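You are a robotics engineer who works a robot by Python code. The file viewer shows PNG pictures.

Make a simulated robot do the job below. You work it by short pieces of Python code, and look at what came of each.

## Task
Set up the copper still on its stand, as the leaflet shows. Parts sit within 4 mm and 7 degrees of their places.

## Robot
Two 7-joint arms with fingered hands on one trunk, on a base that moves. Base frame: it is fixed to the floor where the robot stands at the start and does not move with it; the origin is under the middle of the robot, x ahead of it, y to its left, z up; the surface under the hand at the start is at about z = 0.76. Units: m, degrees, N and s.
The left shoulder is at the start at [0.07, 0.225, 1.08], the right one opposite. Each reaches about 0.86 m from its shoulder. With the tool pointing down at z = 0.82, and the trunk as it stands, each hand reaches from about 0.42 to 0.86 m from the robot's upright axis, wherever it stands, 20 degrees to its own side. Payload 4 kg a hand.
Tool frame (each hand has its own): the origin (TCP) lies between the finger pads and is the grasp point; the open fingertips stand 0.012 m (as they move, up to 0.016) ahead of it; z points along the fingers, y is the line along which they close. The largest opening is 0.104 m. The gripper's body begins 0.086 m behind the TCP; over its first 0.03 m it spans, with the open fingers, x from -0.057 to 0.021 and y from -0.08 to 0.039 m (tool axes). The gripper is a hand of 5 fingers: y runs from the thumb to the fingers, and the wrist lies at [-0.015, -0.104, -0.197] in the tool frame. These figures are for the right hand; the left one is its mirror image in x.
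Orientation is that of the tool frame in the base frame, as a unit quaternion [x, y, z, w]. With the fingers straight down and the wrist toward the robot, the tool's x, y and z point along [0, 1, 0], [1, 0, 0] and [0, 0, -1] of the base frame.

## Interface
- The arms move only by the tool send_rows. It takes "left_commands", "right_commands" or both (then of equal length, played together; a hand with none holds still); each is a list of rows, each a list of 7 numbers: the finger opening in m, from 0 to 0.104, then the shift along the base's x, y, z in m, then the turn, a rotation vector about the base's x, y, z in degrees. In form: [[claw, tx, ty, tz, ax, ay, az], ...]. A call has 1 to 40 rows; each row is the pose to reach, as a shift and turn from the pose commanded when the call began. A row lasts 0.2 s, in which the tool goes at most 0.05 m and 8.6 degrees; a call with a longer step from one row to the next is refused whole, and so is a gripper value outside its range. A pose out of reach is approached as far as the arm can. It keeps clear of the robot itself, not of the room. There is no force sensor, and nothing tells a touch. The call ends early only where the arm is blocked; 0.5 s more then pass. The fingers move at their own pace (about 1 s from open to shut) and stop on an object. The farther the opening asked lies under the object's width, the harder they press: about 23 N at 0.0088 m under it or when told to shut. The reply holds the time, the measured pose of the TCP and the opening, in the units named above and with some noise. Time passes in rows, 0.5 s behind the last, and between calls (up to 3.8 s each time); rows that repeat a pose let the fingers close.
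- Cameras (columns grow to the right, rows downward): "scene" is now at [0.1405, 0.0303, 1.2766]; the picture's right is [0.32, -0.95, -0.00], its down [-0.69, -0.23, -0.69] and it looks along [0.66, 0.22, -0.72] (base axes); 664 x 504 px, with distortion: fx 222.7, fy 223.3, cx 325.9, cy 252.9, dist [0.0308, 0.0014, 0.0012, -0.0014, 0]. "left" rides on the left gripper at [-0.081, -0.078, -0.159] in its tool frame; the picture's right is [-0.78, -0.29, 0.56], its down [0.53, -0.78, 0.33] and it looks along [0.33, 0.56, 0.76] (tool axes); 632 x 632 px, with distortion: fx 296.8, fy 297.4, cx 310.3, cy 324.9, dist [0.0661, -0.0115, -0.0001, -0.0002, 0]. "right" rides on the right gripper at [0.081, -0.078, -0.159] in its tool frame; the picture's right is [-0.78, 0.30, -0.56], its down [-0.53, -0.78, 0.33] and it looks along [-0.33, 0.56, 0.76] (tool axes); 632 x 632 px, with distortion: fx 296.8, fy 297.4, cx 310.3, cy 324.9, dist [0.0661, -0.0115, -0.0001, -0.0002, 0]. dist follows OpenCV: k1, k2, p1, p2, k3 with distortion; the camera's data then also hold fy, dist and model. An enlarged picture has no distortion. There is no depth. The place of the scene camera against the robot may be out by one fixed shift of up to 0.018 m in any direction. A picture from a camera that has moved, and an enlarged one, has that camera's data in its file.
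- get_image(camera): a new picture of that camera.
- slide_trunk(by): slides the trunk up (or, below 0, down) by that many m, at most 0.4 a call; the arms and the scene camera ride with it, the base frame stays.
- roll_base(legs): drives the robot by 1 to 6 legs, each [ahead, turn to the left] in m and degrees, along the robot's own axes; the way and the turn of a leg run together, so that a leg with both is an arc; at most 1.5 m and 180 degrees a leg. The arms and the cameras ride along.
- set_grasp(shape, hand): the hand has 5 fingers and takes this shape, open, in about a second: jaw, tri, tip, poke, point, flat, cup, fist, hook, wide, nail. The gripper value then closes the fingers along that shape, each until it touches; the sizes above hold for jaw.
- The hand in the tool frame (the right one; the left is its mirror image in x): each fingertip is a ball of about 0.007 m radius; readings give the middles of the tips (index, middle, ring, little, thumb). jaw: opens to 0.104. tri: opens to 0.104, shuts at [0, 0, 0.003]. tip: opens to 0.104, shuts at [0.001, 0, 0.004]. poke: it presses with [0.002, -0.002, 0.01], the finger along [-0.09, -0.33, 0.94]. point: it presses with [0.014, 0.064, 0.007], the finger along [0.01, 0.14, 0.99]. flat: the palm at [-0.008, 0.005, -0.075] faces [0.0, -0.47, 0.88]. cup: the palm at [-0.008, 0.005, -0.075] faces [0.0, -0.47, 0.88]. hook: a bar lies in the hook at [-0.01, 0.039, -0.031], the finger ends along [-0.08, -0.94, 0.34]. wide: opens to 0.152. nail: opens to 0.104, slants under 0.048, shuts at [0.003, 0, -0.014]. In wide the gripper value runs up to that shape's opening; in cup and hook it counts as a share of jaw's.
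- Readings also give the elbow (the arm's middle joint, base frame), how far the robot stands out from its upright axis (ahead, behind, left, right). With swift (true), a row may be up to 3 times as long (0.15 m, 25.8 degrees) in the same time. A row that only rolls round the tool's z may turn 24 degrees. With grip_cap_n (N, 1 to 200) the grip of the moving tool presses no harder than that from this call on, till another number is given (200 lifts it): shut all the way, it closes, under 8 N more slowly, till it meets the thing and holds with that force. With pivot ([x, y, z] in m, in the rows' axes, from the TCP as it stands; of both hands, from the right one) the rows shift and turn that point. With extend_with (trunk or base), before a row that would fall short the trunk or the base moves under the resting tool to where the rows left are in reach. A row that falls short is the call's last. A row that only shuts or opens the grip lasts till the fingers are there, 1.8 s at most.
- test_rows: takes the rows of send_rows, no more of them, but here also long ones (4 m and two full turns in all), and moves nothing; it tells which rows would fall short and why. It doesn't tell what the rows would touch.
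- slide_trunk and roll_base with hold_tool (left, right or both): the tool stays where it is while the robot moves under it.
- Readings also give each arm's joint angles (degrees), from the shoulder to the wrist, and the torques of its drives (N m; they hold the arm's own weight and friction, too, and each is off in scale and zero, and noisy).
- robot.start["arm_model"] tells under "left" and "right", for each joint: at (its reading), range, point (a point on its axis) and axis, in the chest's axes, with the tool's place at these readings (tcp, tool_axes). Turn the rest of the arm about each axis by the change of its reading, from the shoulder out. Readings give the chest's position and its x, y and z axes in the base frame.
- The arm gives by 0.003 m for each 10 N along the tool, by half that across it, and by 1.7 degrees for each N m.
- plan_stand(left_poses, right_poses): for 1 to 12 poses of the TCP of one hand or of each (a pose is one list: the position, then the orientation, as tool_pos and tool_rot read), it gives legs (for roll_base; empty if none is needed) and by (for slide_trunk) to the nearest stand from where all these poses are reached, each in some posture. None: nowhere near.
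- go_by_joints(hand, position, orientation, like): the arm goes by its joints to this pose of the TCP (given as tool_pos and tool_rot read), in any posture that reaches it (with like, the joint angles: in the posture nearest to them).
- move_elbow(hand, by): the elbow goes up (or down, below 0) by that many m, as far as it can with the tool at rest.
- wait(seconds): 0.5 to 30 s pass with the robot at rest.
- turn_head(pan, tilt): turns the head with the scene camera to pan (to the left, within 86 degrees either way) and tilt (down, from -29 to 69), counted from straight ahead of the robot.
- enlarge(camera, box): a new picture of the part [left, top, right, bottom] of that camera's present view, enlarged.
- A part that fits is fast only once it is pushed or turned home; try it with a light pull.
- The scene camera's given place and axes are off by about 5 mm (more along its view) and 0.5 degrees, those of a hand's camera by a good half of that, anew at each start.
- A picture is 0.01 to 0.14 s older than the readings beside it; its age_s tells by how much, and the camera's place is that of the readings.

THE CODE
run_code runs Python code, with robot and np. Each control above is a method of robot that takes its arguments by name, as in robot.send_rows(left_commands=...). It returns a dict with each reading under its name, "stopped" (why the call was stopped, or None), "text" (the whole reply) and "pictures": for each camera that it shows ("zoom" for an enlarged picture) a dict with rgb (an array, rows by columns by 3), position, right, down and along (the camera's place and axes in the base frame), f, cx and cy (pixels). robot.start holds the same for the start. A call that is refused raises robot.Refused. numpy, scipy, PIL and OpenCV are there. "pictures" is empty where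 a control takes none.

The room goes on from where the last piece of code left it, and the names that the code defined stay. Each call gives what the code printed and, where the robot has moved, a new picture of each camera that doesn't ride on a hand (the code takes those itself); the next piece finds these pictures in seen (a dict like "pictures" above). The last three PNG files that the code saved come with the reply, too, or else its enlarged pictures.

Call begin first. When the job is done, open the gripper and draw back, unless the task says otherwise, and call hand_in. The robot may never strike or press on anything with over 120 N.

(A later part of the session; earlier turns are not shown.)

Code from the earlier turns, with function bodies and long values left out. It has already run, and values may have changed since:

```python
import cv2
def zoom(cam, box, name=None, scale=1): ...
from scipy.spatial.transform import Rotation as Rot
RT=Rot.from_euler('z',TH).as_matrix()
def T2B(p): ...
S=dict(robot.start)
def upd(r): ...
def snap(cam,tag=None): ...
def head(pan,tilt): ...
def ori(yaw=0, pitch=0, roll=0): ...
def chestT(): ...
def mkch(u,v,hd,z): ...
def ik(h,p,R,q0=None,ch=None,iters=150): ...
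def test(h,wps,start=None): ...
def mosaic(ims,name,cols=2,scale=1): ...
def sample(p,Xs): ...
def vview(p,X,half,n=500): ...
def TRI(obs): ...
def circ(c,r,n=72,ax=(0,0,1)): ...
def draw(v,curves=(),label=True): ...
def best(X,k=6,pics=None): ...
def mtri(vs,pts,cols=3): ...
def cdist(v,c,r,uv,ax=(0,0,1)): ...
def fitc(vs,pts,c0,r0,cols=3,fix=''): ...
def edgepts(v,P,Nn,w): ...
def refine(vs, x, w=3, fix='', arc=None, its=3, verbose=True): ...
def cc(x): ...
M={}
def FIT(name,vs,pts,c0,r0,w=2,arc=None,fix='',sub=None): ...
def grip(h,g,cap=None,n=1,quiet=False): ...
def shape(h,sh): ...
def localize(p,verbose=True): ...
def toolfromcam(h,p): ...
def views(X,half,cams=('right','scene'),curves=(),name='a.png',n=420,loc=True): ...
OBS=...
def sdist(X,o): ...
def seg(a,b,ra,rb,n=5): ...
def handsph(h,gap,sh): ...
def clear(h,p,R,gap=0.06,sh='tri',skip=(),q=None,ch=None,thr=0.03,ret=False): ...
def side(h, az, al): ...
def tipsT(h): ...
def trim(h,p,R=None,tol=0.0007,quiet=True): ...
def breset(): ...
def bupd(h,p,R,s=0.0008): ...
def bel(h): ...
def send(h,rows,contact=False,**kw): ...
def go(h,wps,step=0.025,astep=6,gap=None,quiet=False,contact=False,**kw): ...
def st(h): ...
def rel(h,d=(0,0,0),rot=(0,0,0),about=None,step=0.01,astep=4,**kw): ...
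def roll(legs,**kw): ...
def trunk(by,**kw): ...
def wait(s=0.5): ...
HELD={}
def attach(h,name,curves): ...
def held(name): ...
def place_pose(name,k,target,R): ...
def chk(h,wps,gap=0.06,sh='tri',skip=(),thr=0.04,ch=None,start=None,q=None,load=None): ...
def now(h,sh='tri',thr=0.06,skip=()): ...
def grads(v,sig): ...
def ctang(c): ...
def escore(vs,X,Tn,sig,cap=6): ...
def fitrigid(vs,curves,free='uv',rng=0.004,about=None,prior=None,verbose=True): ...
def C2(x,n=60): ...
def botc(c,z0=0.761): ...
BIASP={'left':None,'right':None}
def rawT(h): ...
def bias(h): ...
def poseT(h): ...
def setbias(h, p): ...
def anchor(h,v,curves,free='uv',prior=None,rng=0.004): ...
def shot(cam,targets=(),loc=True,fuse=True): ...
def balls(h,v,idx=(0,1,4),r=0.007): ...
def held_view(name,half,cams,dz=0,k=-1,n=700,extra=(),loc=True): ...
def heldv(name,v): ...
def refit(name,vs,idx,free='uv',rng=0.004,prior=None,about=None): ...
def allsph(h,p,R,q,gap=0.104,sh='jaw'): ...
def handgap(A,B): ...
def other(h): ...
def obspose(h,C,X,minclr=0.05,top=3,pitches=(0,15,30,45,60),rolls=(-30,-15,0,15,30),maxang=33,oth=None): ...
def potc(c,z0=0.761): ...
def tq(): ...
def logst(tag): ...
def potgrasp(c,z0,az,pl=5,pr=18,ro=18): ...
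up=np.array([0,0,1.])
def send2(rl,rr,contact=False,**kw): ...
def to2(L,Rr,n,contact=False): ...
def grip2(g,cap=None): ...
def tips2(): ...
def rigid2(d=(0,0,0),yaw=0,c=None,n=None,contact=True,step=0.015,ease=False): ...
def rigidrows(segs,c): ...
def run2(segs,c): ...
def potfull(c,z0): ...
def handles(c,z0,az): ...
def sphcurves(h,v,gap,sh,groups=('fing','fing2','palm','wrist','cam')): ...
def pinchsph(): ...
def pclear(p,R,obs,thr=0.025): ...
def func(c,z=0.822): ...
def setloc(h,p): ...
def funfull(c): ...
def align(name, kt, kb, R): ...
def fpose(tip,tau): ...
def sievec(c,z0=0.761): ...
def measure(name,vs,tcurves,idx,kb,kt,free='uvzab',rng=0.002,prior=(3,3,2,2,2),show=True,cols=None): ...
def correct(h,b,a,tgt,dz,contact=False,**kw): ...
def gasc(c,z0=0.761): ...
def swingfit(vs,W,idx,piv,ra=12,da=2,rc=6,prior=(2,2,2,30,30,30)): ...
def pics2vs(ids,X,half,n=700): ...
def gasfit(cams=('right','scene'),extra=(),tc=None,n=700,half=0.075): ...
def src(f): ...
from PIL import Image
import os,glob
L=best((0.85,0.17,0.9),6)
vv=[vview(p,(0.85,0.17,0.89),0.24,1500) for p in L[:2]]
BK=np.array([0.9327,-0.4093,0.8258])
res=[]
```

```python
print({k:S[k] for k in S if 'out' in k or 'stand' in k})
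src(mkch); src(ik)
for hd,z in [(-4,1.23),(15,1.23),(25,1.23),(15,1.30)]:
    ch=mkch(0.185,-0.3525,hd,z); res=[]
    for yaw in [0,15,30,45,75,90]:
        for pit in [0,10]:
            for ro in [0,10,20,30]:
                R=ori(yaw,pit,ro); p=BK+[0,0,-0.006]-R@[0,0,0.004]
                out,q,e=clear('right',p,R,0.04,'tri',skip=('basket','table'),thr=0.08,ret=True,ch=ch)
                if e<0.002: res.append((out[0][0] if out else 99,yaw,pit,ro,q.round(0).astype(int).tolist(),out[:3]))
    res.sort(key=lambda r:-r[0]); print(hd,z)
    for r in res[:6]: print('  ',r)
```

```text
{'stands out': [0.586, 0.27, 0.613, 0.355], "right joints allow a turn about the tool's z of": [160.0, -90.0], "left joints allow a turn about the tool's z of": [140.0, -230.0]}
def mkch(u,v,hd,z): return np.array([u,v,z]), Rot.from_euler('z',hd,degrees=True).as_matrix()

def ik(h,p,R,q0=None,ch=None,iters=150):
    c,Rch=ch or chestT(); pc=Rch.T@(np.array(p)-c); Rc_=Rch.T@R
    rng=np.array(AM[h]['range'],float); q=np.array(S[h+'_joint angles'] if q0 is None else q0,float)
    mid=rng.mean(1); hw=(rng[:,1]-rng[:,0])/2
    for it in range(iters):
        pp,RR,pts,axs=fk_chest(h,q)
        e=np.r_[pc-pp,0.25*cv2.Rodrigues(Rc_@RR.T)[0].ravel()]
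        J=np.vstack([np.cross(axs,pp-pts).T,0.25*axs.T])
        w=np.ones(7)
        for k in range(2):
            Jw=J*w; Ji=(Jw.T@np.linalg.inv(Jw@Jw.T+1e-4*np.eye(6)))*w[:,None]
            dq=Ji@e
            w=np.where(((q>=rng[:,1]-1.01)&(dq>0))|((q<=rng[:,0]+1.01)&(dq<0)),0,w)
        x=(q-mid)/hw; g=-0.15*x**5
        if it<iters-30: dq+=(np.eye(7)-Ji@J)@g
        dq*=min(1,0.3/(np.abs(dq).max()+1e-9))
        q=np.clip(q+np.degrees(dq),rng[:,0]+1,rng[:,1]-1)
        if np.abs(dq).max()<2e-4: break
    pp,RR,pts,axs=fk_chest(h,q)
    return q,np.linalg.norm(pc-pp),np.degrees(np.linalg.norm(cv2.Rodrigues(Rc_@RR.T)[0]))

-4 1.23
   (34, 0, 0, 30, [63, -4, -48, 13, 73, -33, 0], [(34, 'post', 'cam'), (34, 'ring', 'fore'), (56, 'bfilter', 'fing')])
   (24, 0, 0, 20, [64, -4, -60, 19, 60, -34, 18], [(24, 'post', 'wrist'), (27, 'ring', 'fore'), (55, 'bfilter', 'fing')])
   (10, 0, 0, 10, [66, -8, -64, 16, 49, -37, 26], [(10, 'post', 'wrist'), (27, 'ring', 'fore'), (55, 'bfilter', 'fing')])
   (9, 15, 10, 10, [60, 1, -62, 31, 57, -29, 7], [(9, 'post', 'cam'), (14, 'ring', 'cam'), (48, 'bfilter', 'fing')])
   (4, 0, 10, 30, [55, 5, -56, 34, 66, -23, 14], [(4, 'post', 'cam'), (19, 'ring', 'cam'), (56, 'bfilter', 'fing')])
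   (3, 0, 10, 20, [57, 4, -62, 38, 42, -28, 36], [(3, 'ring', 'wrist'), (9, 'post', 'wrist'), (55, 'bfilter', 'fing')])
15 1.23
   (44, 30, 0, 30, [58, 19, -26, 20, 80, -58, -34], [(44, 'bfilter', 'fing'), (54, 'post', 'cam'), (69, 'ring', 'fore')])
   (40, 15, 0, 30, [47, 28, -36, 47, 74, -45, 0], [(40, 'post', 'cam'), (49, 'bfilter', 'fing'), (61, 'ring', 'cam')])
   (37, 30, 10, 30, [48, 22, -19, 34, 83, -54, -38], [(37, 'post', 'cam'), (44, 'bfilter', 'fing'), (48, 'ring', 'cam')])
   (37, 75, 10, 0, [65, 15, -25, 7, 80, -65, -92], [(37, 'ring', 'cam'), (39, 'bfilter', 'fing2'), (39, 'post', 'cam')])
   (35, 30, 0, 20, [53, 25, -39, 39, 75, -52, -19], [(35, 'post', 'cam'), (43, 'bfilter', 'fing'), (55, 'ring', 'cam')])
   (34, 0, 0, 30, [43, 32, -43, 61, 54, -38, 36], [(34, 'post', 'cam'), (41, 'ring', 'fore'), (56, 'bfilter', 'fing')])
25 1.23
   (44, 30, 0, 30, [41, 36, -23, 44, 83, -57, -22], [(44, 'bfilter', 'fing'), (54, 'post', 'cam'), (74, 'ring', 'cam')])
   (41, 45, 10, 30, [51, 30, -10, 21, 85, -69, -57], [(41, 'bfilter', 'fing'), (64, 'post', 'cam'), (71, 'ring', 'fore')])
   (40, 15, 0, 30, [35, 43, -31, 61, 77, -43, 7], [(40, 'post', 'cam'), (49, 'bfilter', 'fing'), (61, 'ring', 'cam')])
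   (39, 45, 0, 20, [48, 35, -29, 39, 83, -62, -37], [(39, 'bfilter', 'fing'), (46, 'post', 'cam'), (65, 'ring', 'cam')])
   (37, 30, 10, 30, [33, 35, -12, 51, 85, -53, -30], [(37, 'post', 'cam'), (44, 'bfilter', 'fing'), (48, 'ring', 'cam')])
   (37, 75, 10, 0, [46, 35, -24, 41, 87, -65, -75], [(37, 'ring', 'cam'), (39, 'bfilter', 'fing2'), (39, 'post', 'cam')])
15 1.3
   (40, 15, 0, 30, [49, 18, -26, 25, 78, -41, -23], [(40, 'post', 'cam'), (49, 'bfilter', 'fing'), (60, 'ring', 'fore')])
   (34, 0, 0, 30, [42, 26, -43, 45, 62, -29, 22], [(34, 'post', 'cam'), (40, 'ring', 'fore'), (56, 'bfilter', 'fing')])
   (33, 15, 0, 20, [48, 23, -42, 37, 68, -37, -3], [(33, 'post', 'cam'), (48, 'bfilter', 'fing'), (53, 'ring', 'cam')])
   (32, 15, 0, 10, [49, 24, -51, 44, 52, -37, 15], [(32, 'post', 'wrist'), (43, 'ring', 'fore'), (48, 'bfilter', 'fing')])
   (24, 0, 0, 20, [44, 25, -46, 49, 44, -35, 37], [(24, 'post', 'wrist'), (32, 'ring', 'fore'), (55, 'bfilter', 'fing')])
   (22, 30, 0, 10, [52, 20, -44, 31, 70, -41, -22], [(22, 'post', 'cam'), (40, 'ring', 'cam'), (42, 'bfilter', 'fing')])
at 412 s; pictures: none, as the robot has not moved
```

```python
wps=[((0.66,-0.42,1.06),ori(45,5,5)),((0.66,-0.70,1.04),ori(5,10,10))]
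chk('right',wps,0.02,'nail'); print(test('right',wps)[:80])
go('right',wps,step=0.035)
shape('right','tri'); grip('right',0.04,cap=8)
roll([[0,19]]); BIASP['right']=None; BIASP['left']=None; breset()
head(-20,50)
```

```text
rows 15 ik err 0.0000 q [ 56.  85. -59. 123.  68. -44.  39.] []
every row is in reach
right fingertips at the last pose, as now bent (base frame
right bel [ 0.6593 -0.7005  1.0392] read-bel [-0.4 -0.3 -0.4] z [ 0.152  0.189 -0.97 ] gap 0.015 q [ 35  83 -36 123  68 -47  37] elb [ 0.26 -0.92  1.2 ]
gap 0.0394 [[0.0094, 0.0269, 0.0037], [-0.0091, 0.0275, 0.004], [-0.0252, -0.0068, -0.0551], [-0.0354, -0.0078, -0.0621], [-0.0002, -0.0275, 0.0034]]
left T [0.5454 0.1207 1.0801] z [ 0.181 -0.187 -0.966] y [ 0.67  -0.695  0.26 ] gap 0.034 q [35.9, 86.6, -31.3, 100.0, 130.3, -62.5, -57.9] elb [0.145 0.206 1.217]
right T [ 0.7446 -0.5293  1.04  ] z [ 0.081  0.228 -0.97 ] y [0.9   0.401 0.169] gap 0.0404 q [35.1, 83.5, -36.0, 123.5, 67.8, -47.2, 37.2] elb [ 0.435 -0.864  1.198]
base T [ 0.1866 -0.3556] 14.6 chest z 1.2312 clock 420.1
at 421 s; pictures: scene
```

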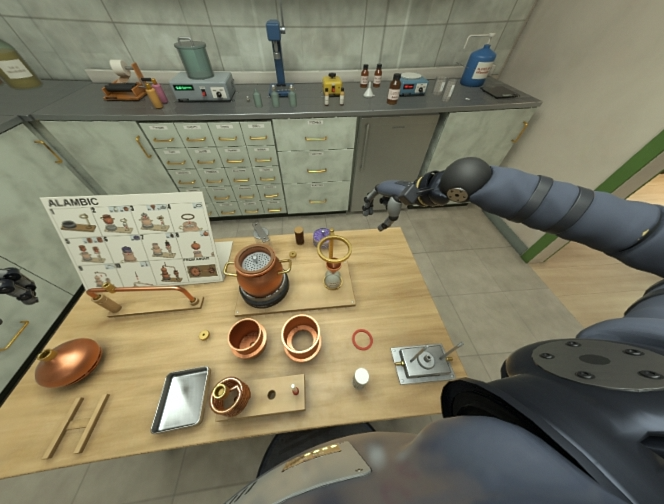

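```python
Rb=ori(17,0,15); pb=BK+[0,0,-0.007]-Rb@[0,0,0.004]
wps=[((0.88,-0.48,0.98),Rb),(pb+[0,-0.01,0.05],Rb),(pb,Rb)]
chk('right',wps,0.04,'tri',thr=0.06); print(test('right',wps)[:200])
go('right',wps[:2],step=0.02)
def baskc(c,z0=0.761):
    c=np.array(c[:2]); return [circ([*c,z0+0.0404],0.0406,60),circ([*c,z0+0.0635],0.007,24),np.array([[*c,z0+0.0648]]),np.array([[*c,z0]])]
vs=views(BK+[0,0,-0.02],0.06,cams=('right','scene'),curves=baskc(BK),n=800)
```

```text
rows 13 ik err 0.0000 q [ 52.  30. -52.  54.  60. -44.  15.] [(-17, 'basket', 'fing2', 12), (31, 'post', 'cam', 12), (47, 'bfilter', 'fing', 12), (48, 'table', 'fing2', 12), (49, 'ring', 'cam', 12)]
every row is in reach
right fingertips at the last pose, as now bent (base frame): [[1.033, -0.034, 0.821], [1.043, -0.047, 0.816], [1.035, -0.092, 0.869], [1.042, -0.102, 0.873], [0.994, -0.073, 0.81
right bel [ 0.9333 -0.4211  0.8721] read-bel [ 0.1 -0.3 -0.2] z [-0.076  0.25  -0.965] gap 0.0404 q [ 52  33 -46  62  58 -51  17] elb [ 0.58 -0.66  1.07]
right loc 48 of 68 [ 0.4  0.8 -0.3] [ 0.01 -0.01 -0.02]
scene loc 287 of 357 [-2.2  1.7 -0.4] [-0.01  0.01 -0.  ]
at 425 s; pictures: scene, a.png
```

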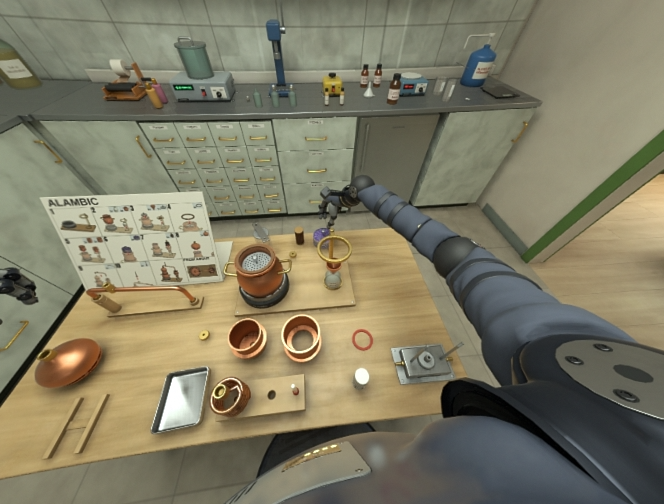

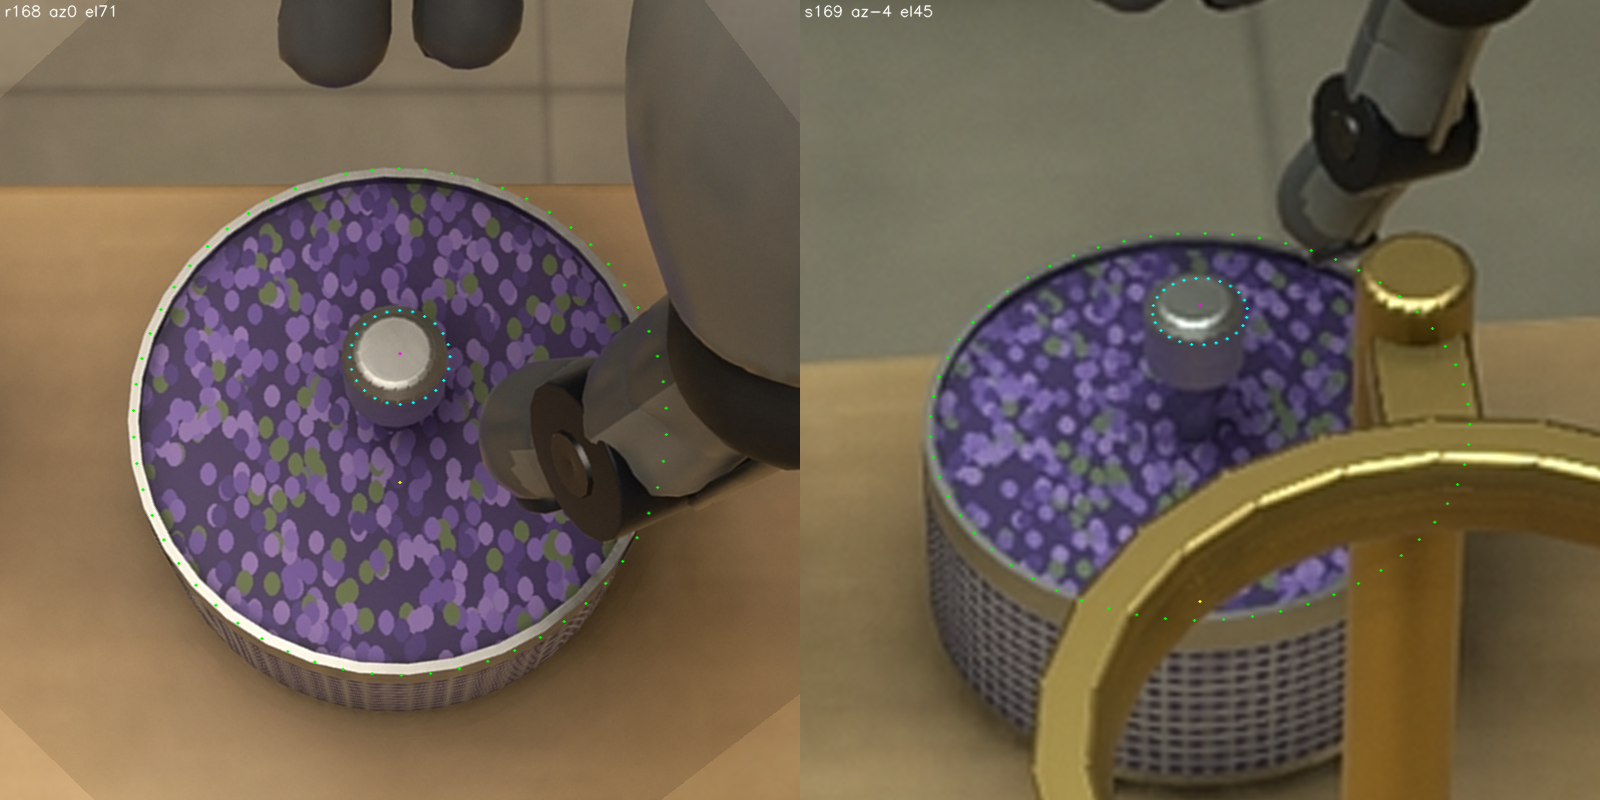

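```python
anchor('right',vs[0],baskc(BK)[:1],rng=0.003)
pb=BK+[0,0,-0.0065]-Rb@[0,0,0.004]
go('right',[(pb+[0,-0.003,0.015],Rb)],step=0.012); go('right',[(pb,Rb)],step=0.006)
vs=views(BK+[0,0,-0.015],0.055,cams=('right','scene'),curves=baskc(BK),n=800,loc=False)
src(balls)
```

```text
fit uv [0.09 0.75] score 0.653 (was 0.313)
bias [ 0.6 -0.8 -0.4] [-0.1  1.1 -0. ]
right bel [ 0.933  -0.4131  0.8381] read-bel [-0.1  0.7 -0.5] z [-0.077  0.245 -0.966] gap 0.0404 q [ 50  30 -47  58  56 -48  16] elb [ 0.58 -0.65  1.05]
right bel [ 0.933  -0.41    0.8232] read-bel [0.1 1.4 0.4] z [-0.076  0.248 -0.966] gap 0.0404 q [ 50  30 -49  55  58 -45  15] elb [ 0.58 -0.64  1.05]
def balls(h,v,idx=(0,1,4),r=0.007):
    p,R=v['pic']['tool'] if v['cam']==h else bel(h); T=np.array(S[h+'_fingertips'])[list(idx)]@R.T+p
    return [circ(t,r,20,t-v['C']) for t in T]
at 427 s; pictures: scene, a.png
```

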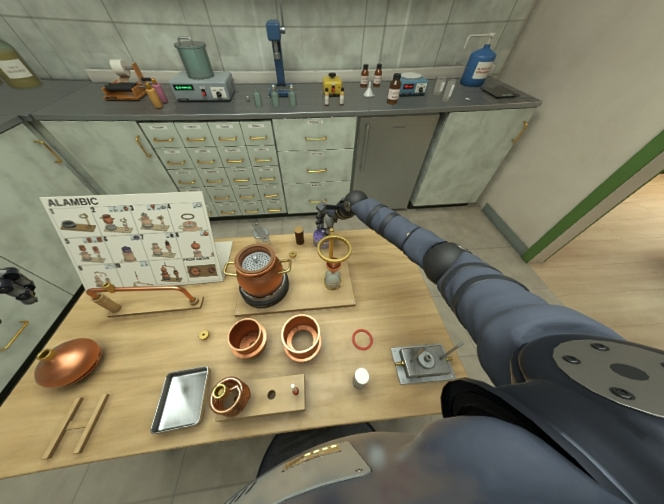

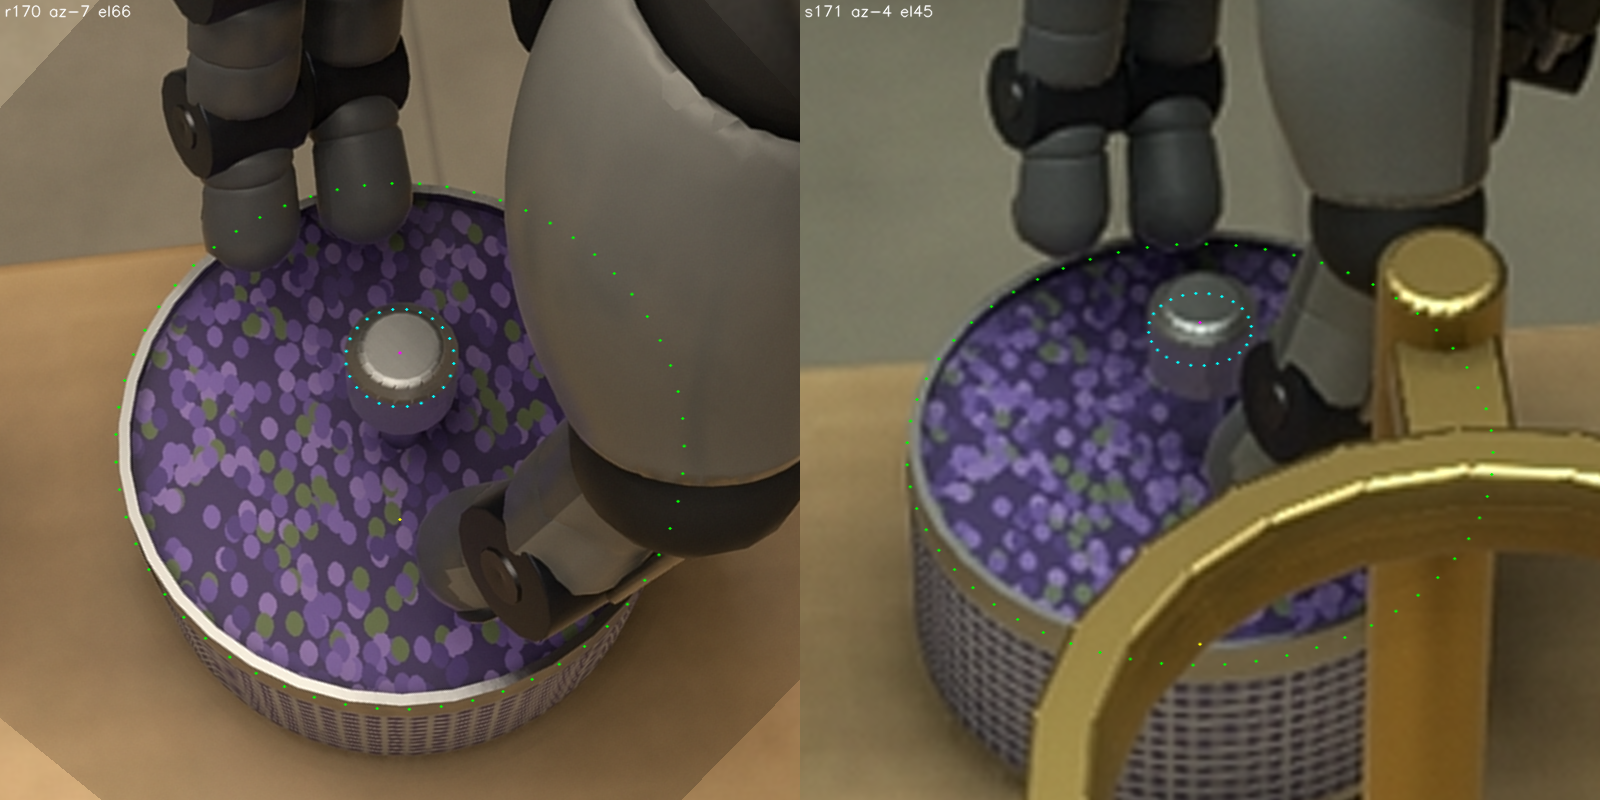

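```python
grip('right',0.02,cap=10); grip('right',0.0,cap=10)
attach('right','bask',baskc(BK))
rel('right',(0,0,0.015),step=0.005)
vs=views(BK+[0,0,0],0.06,cams=('right','scene'),name=None,n=800)
def objfit(name,vs,idx,piv=(0,0,0.004),ra=8,kb=-1,kt=-2,rc=0,extra=()):
    h,cs=HELD[name]; own=[v for v in vs if v['cam']==h]; p,R=own[0]['pic']['tool'] if own else bel(h)
    W=swingfit(vs,[c@R.T+p for c in cs],idx,p+R@np.array(piv),ra=ra,da=2,rc=rc,prior=(2,2,2,30,30,30 if rc else 0.5))
    b=W[kb].mean(0); a=W[kt].mean(0)-b; a/=np.linalg.norm(a); HELD[name]=(h,[(c-p)@R for c in W])
    print(S['clock'],'bottom',b,'tilt',np.degrees(a[:2]).round(1),'top in tool',((W[kt].mean(0)-p)@R*1000).round(1),'gap',S[h+'_finger_gap'])
    mosaic([draw(v,W+list(extra)) for v in vs],'a.png',min(3,len(vs))); return b,a
b,a=objfit('bask',vs,[0,1])
```

```text
gap 0.0222 [[0.009, 0.0169, 0.0038], [-0.009, 0.0177, 0.0024], [-0.0252, -0.0068, -0.0551], [-0.0354, -0.0078, -0.0621], [-0.0001, -0.0169, 0.0025]]
gap 0.0081 [[0.0088, 0.0069, 0.0049], [-0.0091, 0.0107, 0.0041], [-0.0252, -0.0068, -0.0551], [-0.0361, -0.008, -0.0614], [-0.0004, -0.0149, 0.0031]]
right bel [ 0.9331 -0.4098  0.8383] read-bel [0.3 0.4 0.1] z [-0.075  0.248 -0.966] gap 0.0087 q [ 51  30 -48  57  57 -47  17] elb [ 0.58 -0.65  1.06]
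right loc 38 of 52 [-1.1  0.3  0.6] [ 0.13 -0.02 -0.02]
scene loc 254 of 327 [-2.3  1.6 -0.2] [-0.01  0.    0.  ]
swing score 0.320 pivot shift [ 1.1 -0.9 -0.1]
430.9 bottom [ 0.9295 -0.4076  0.7767] tilt [ 3.6 -1.9] top in tool [-0.2  1.  -2.6] gap 0.0087
at 431 s; pictures: scene, a.png
```

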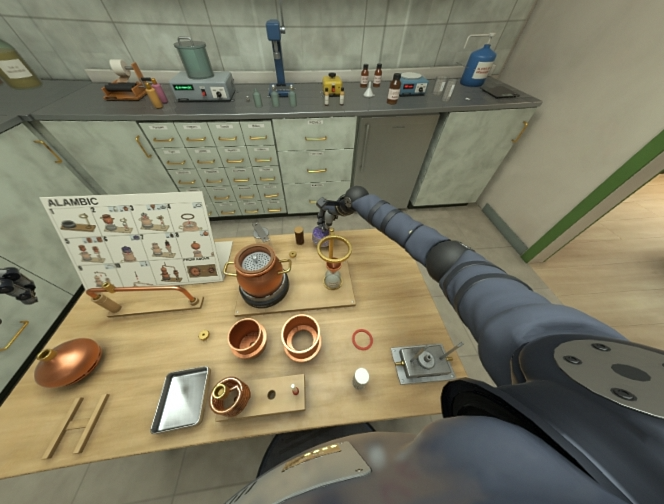

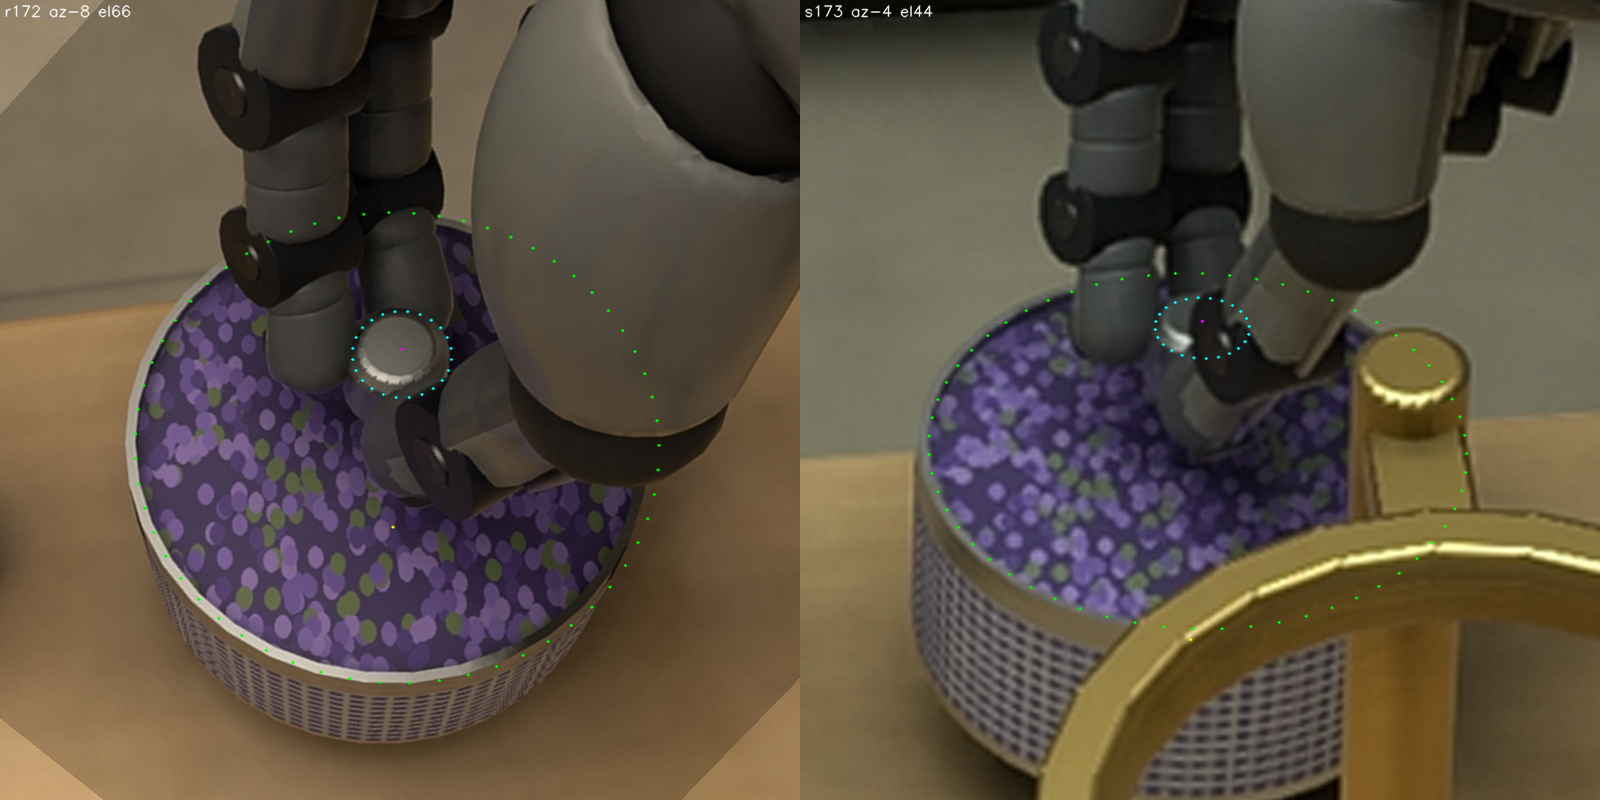

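```python
BT=np.array([0.65,-0.59,0.761])
p,R=bel('right'); R1=align('bask',-2,-1,ori(17,0,15))
p1=place_pose('bask',-1,BT+[0,0,0.012],R1)
wps=[(p+[0,-0.01,0.02],R),((0.92,-0.58,0.87),R),(p1+[0.02,0,0.03],R1),(p1,R1)]
chk('right',wps,0.01,'tri',load='bask',skip=('basket',),thr=0.05); print(test('right',wps)[:60])
go('right',wps[:3],step=0.02) and go('right',wps[3:],step=0.012)
vs=views(BT+[0,0,0.05],0.06,cams=('right','scene'),name=None,n=800)
b,a=objfit('bask',vs,[0,1])
```

```text
rows 18 ik err 0.0000 q [ -2.  89. -43. 122.  12. -22.  84.] [(12, 'table', 'LOAD', 17), (43, 'bfilter', 'LOAD', 0)]
every row is in reach
right fingertips at the last pose, as 
right bel [ 0.6691 -0.5885  0.8656] read-bel [0.1 0.7 0.2] z [-0.015  0.218 -0.976] gap 0.0083 q [ -3  92 -36 122  28 -22  73] elb [ 0.41 -0.87  1.23]
right bel [ 0.6487 -0.5895  0.8356] read-bel [-0.4  0.1  0.5] z [-0.016  0.214 -0.977] gap 0.0083 q [ -5  89 -40 122  13 -22  83] elb [ 0.41 -0.87  1.21]
right loc 28 of 39 [ 0.6 -1.  -0.1] [0.06 0.03 0.04]
scene loc 252 of 328 [-2.6  1.2  0.2] [-0.01  0.   -0.01]
swing score 0.460 pivot shift [ 0.8 -0.1 -1.3]
437.4 bottom [ 0.6495 -0.5875  0.7721] tilt [ 1.8 -3.2] top in tool [-1.2  1.7 -1.3] gap 0.0083
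at 437 s; pictures: scene, a.png
```

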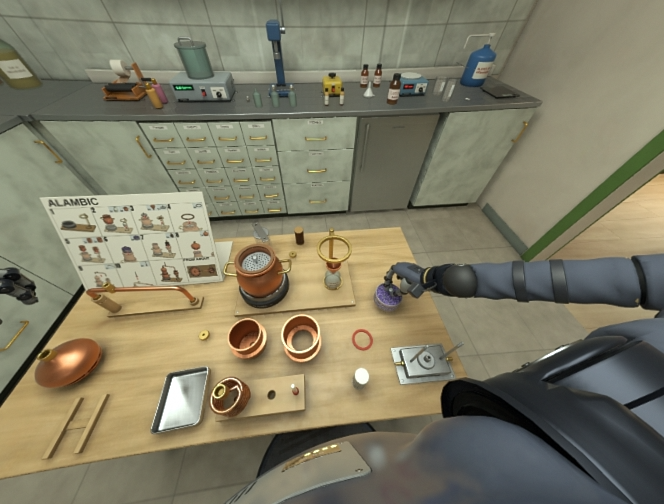

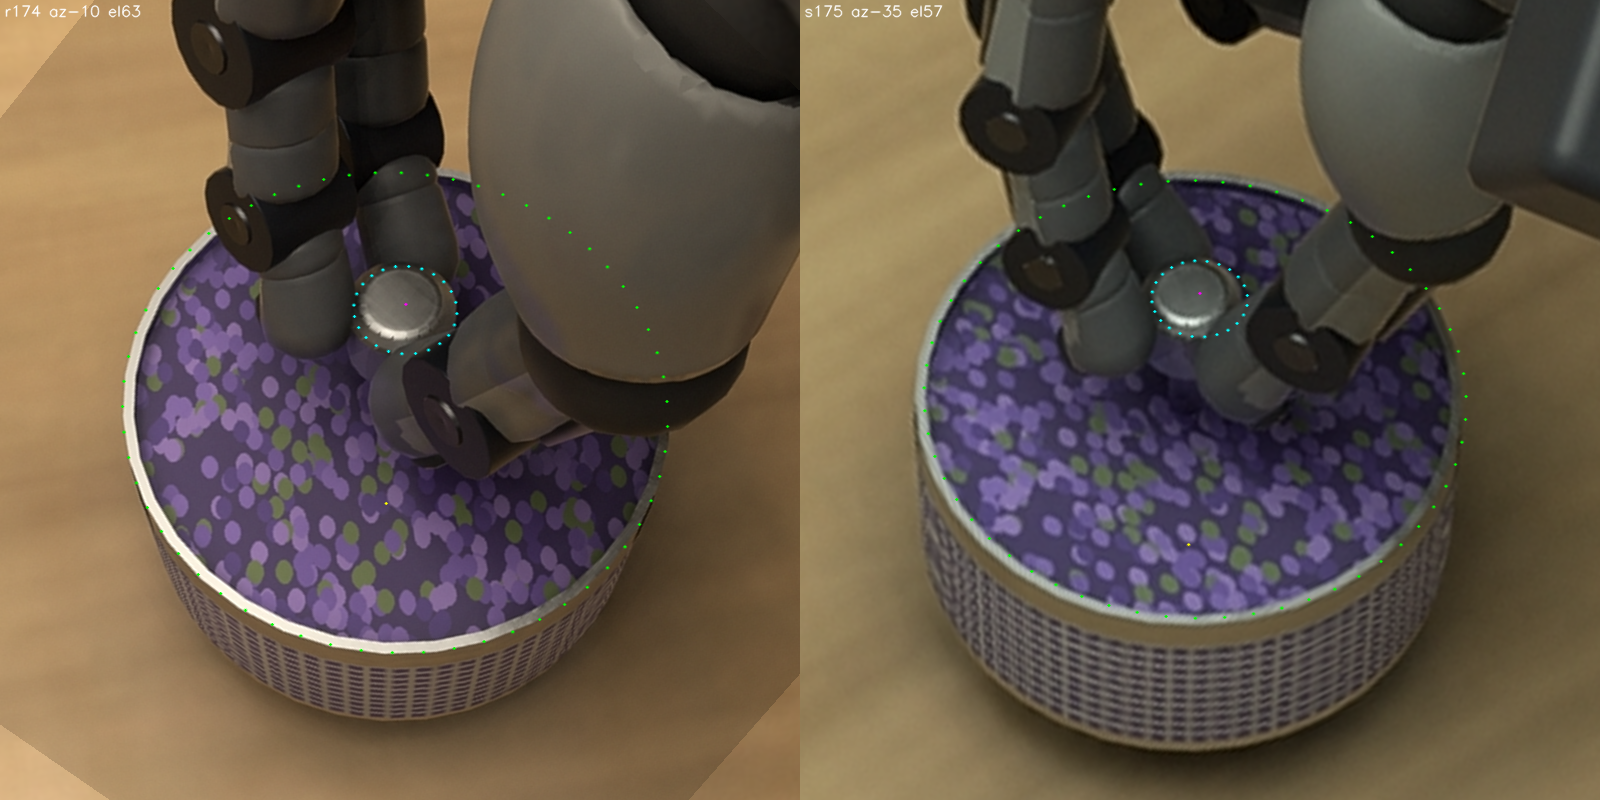

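```python
a2=a+up; a2/=np.linalg.norm(a2)
correct('right',b,a2,[b[0],b[1],0.761],0.004,step=0.004); rel('right',(0,0,-0.004),step=0.002,contact=True)
grip('right',0.02); grip('right',0.04)
rel('right',(0,-0.003,0.02),step=0.01); rel('right',(0,-0.01,0.04),step=0.02)
vs=views(BT+[0,0,0.045],0.06,cams=('right','scene'),name=None,n=800)
x,F=fitrigid(vs,baskc(BT)[:2],'uvz',0.006); BK=F(baskc(BT)[2])[0]; print(BK)
mosaic([draw(v,[F(c) for c in baskc(BT)]) for v in vs],'a.png',2)
```

```text
right bel [ 0.6479 -0.5882  0.8284] read-bel [-1.5 -0.8 -1.5] z [ 0.001  0.186 -0.982] gap 0.0083 q [ -5  87 -40 122  10 -25  84] elb [ 0.41 -0.87  1.2 ]
right bel [ 0.6479 -0.5882  0.8244] read-bel [ 1.6 -0.1  0.2] z [ 0.001  0.186 -0.982] gap 0.0083 q [ -5  87 -40 122  10 -25  84] elb [ 0.41 -0.87  1.2 ]
gap 0.0195 [[0.0092, 0.0162, 0.0035], [-0.0095, 0.0162, 0.0045], [-0.0249, -0.0075, -0.0588], [-0.0357, -0.0076, -0.0632], [0.0004, -0.0166, 0.0021]]
gap 0.0398 [[0.0088, 0.0263, 0.0035], [-0.0079, 0.0265, 0.0042], [-0.0253, -0.007, -0.0546], [-0.0364, -0.0082, -0.0625], [-0.0011, -0.0283, 0.002]]
right bel [ 0.6479 -0.5911  0.8444] read-bel [0.  0.4 0.1] z [ 0.003  0.186 -0.983] gap 0.0405 q [ -5  91 -40 124  10 -24  86] elb [ 0.41 -0.87  1.22]
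right bel [ 0.6479 -0.6011  0.8844] read-bel [-0.  -0.1 -0.2] z [ 0.004  0.186 -0.983] gap 0.0405 q [ -3 100 -41 128  10 -21  93] elb [ 0.41 -0.87  1.28]
right loc 44 of 61 [-0.1  1.3  0.9] [-0.   -0.02  0.01]
scene loc 277 of 350 [-2.5  1.1  0.1] [-0.02 -0.   -0.  ]
fit uvz [-1.2   2.22  1.81] score 0.519 (was 0.349)
[ 0.6488 -0.5878  0.8276]
at 443 s; pictures: scene, a.png
```

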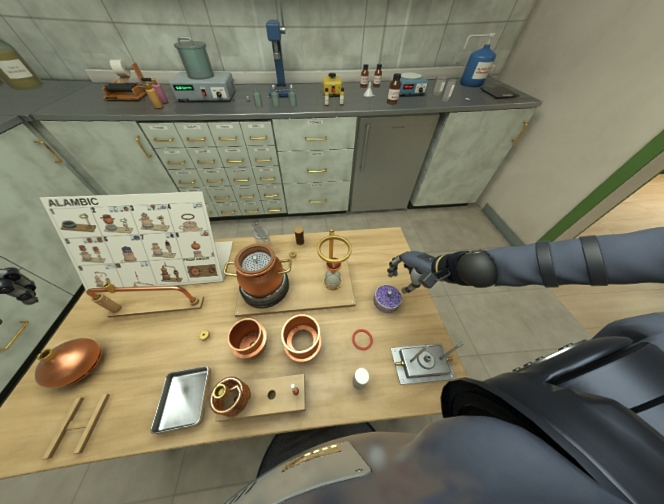

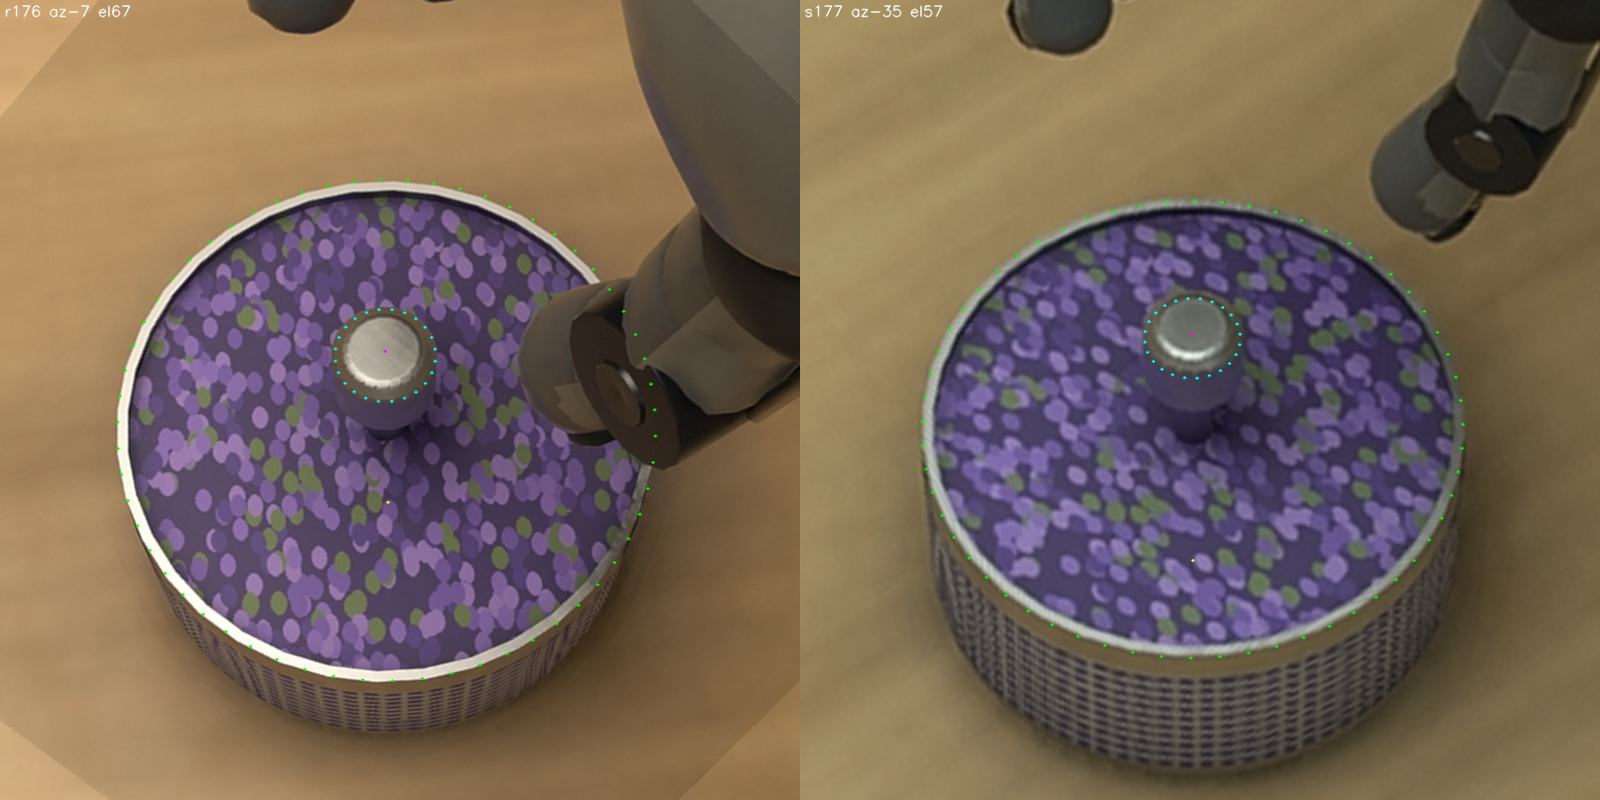

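```python
BK=np.array([0.6492,-0.5878,0.8262]); OBS['basket']=(0.649,-0.588,0.041,0.76,0.826)
wps=[((0.68,-0.58,0.97),ori(20,5,8)),((0.70,-0.52,1.08),ori(30,10,0))]
chk('right',wps,0.04,'tri'); print(test('right',wps)[:60]); go('right',wps,step=0.035)
def baseT():
    c,R=chestT(); return c[0],c[1],np.degrees(np.arctan2(R[1,0],R[0,0]))
u,v,hd=baseT(); print(u,v,hd)
d=np.array([0.06-u,-0.25-v]); hb=np.degrees(np.arctan2(-d[1],-d[0])); print(hb)
roll([[0,hb-hd],[-np.linalg.norm(d),0],[0,-hb]]); BIASP['right']=None; BIASP['left']=None; breset()
head(0,50)
```

```text
rows 9 ik err 0.0000 q [ -5. 110.   1. 135.  64. -36.  52.] []
every row is in reach
right fingertips at the last pose, as 
right bel [ 0.7015 -0.522   1.0798] read-bel [ 0.9 -1.2 -0.1] z [ 0.147  0.088 -0.985] gap 0.0405 q [ -8 132  -8 134  44 -16  84] elb [ 0.42 -0.78  1.45]
0.18587059402192715 -0.3563608035094993 14.766603008251371
-40.197850160171356
left T [0.5296 0.1197 1.0795] z [ 0.125 -0.227 -0.966] y [ 0.472 -0.842  0.259] gap 0.034 q [35.8, 86.6, -31.3, 99.9, 130.2, -62.6, -58.0] elb [0.163 0.303 1.219]
right T [ 0.5174 -0.5441  1.0778] z [ 0.162  0.048 -0.986] y [0.951 0.26  0.168] gap 0.0405 q [-7.8, 132.2, -8.0, 134.5, 44.0, -15.9, 83.5] elb [ 0.181 -0.721  1.446]
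base T [ 0.0594 -0.2535] 0.2 chest z 1.2315 clock 451.2
at 452 s; pictures: scene
```

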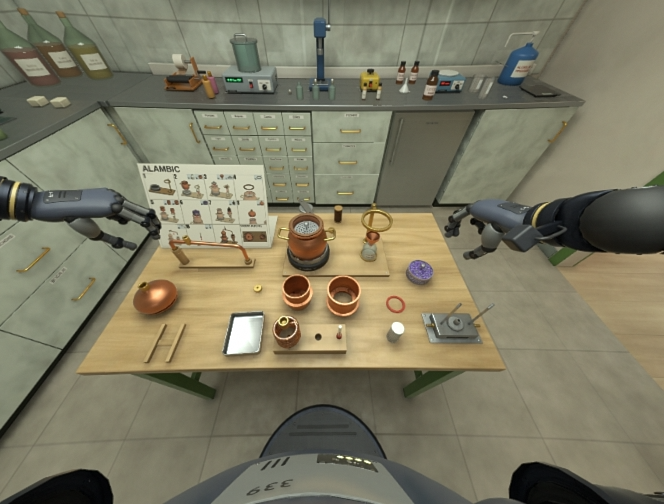

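```python
upd(robot.move_elbow(hand='right',by=-0.25)); breset(); st('right')
ps=shot('scene',loc=False); print(ps['C'])
X=np.array([0.58,-0.28,1.15]); xa=ps['C']-X; xa/=np.linalg.norm(xa)
ya=np.array([0,1.0,0]); ya-=xa*(ya@xa); ya/=np.linalg.norm(ya); Rp=np.c_[xa,ya,np.cross(xa,ya)]
Rp=Rp@Rot.from_euler('x',-25,degrees=True).as_matrix()
print(Rp.round(2)); wps=[((0.56,-0.42,1.12),ori(50,10,0)),(X,Rp)]
chk('right',wps,0.1,'tri'); print(test('right',wps)[:300])
```

```text
right bel [ 0.5173 -0.5443  1.0774] read-bel [0. 0. 0.] z [ 0.164  0.047 -0.985] gap 0.0405 q [-35  93  41 134  67 -53  40] elb [ 0.16 -0.81  1.24]
[ 0.2052 -0.259   1.4204]
[[-0.81  0.28 -0.51]
 [ 0.05  0.91  0.42]
 [ 0.58  0.32 -0.75]]
rows 10 ik err 0.0255 q [-65. 144.  66.  87. 163. -55. -37.] []
right hand would fall short: row 5 (row 5: joint 1, 2 at its end (1 is at the shoulder); short by 0.014 m and 5.0 degrees; another posture of the arm reaches the last pose; with extend_with the robot looks for a place from which the rows are in reach)
right fingertips at the last pose, as now bent (
at 455 s; pictures: scene
```

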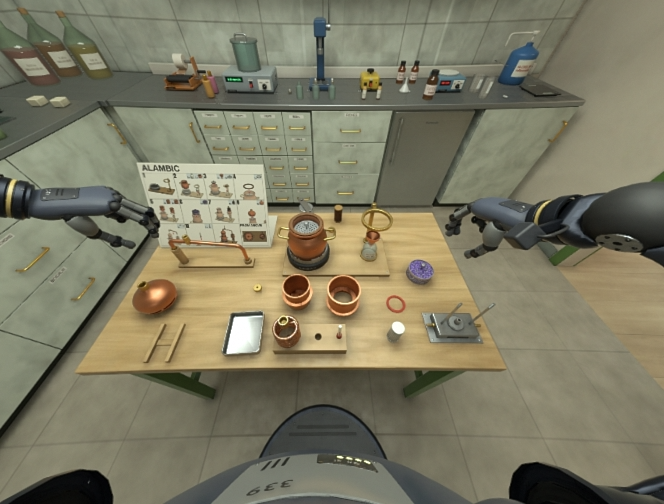

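```python
def gbj(h,p,R,like=None):
    Rb_=RT@R; kw={} if like is None else dict(like=[float(x) for x in like])
    upd(robot.go_by_joints(hand=h,position=T2B(np.array(p)).tolist(),orientation=Rot.from_matrix(Rb_).as_quat().tolist(),**kw)); breset(); st(h)
print(np.round(T2B(bel('right')[0]),3),S['right_tool_pos'], Rot.from_matrix(RT@bel('right')[1]).as_quat().round(3),S['right_tool_rot'])
q,e,ea=ik('right',(0.6,-0.48,1.08),ori(35,10,0),q0=[45,60,-40,110,60,-45,20]); print(q,e)
gbj('right',(0.6,-0.48,1.08),ori(35,10,0),q)
go('left',[((0.60,-0.05,1.10),ori(-65,15,30))],step=0.035)
def profile(h,x=-0.008,n=520):
    p,R=bel(h); ps=shot('scene',[(p+R@[0,0,-0.04],0.13)],loc=False)
    g=(np.arange(n)+0.5)/n*0.2; Xs=p+R[:,0]*x+(g[None,:,None]-0.1)*R[:,1]+(g[:,None,None]-0.16)*R[:,2]
    im=np.ascontiguousarray((255*(sample(ps,Xs)/255.)**0.6).astype(np.uint8))
    for t in np.array(S[h+'_fingertips'])[[0,4]]: cv2.circle(im,(int((t[1]+0.1)/0.2*n),int((t[2]+0.16)/0.2*n)),int(0.007/0.2*n),(0,255,0),1)
    return im
ims=[]
for sh,gs in [('tri',[0.082,0.1]),('jaw',[0.082,0.1]),('wide',[0.082,0.1])]:
    shape('left',sh)
    for g in gs:
        grip('left',g); ims.append(profile('left')); cv2.putText(ims[-1],'%s %.3f'%(sh,g),(5,20),cv2.FONT_HERSHEY_SIMPLEX,0.7,(255,255,0),2)
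mosaic(ims,'a.png',3)
```

```text
[ 0.675 -0.329  1.077] [0.6752, -0.3287, 1.0774] [0.455 0.886 0.077 0.038] [0.455, 0.887, 0.077, 0.038]
[ 62.4011  64.8299 -50.8313 114.9542  76.4424 -61.0044  11.508 ] 1.4208739244093895e-08
right bel [ 0.6    -0.4809  1.0807] read-bel [0. 0. 0.] z [ 0.14   0.1   -0.985] gap 0.0405 q [ 60  64 -48 115  76 -62  11] elb [ 0.28 -0.77  1.16]
left bel [ 0.6004 -0.0496  1.1025] read-bel [0.1 0.2 1. ] z [ 0.55   0.009 -0.835] gap 0.0341 q [ 52  63 -40 123  69 -54 -18] elb [0.27 0.26 1.14]
gap 0.0814 [[-0.0091, 0.0475, 0.0045], [0.0078, 0.0468, 0.0039], [0.0256, -0.0065, -0.0555], [0.0364, -0.0078, -0.0619], [0.0001, -0.047, 0.0027]]
gap 0.0968 [[-0.0095, 0.0529, 0.0051], [0.009, 0.0572, 0.004], [0.025, -0.0074, -0.0553], [0.0361, -0.0084, -0.0601], [-0.0001, -0.0577, 0.0019]]
gap 0.0825 [[-0.0065, 0.049, 0.0035], [0.0111, 0.0481, 0.0038], [0.0268, 0.0491, -0.0003], [0.0417, 0.0494, -0.0146], [-0.0006, -0.0492, 0.0026]]
gap 0.0956 [[-0.006, 0.0574, 0.0036], [0.0108, 0.0581, 0.0046], [0.0273, 0.0584, 0.0009], [0.0431, 0.0561, -0.0188], [0.0008, -0.0567, 0.0032]]
gap 0.0834 [[-0.006, 0.0463, 0.005], [0.0112, 0.0465, 0.0043], [0.0273, 0.0486, 0.0002], [0.0428, 0.0491, -0.0153], [-0.0002, -0.0461, 0.004]]
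gap 0.0975 [[-0.0061, 0.0563, 0.0032], [0.0112, 0.057, 0.0042], [0.0285, 0.0576, -0.0002], [0.0431, 0.0527, -0.0163], [0.0, -0.0578, 0.0021]]
at 475 s; pictures: scene, a.png
```

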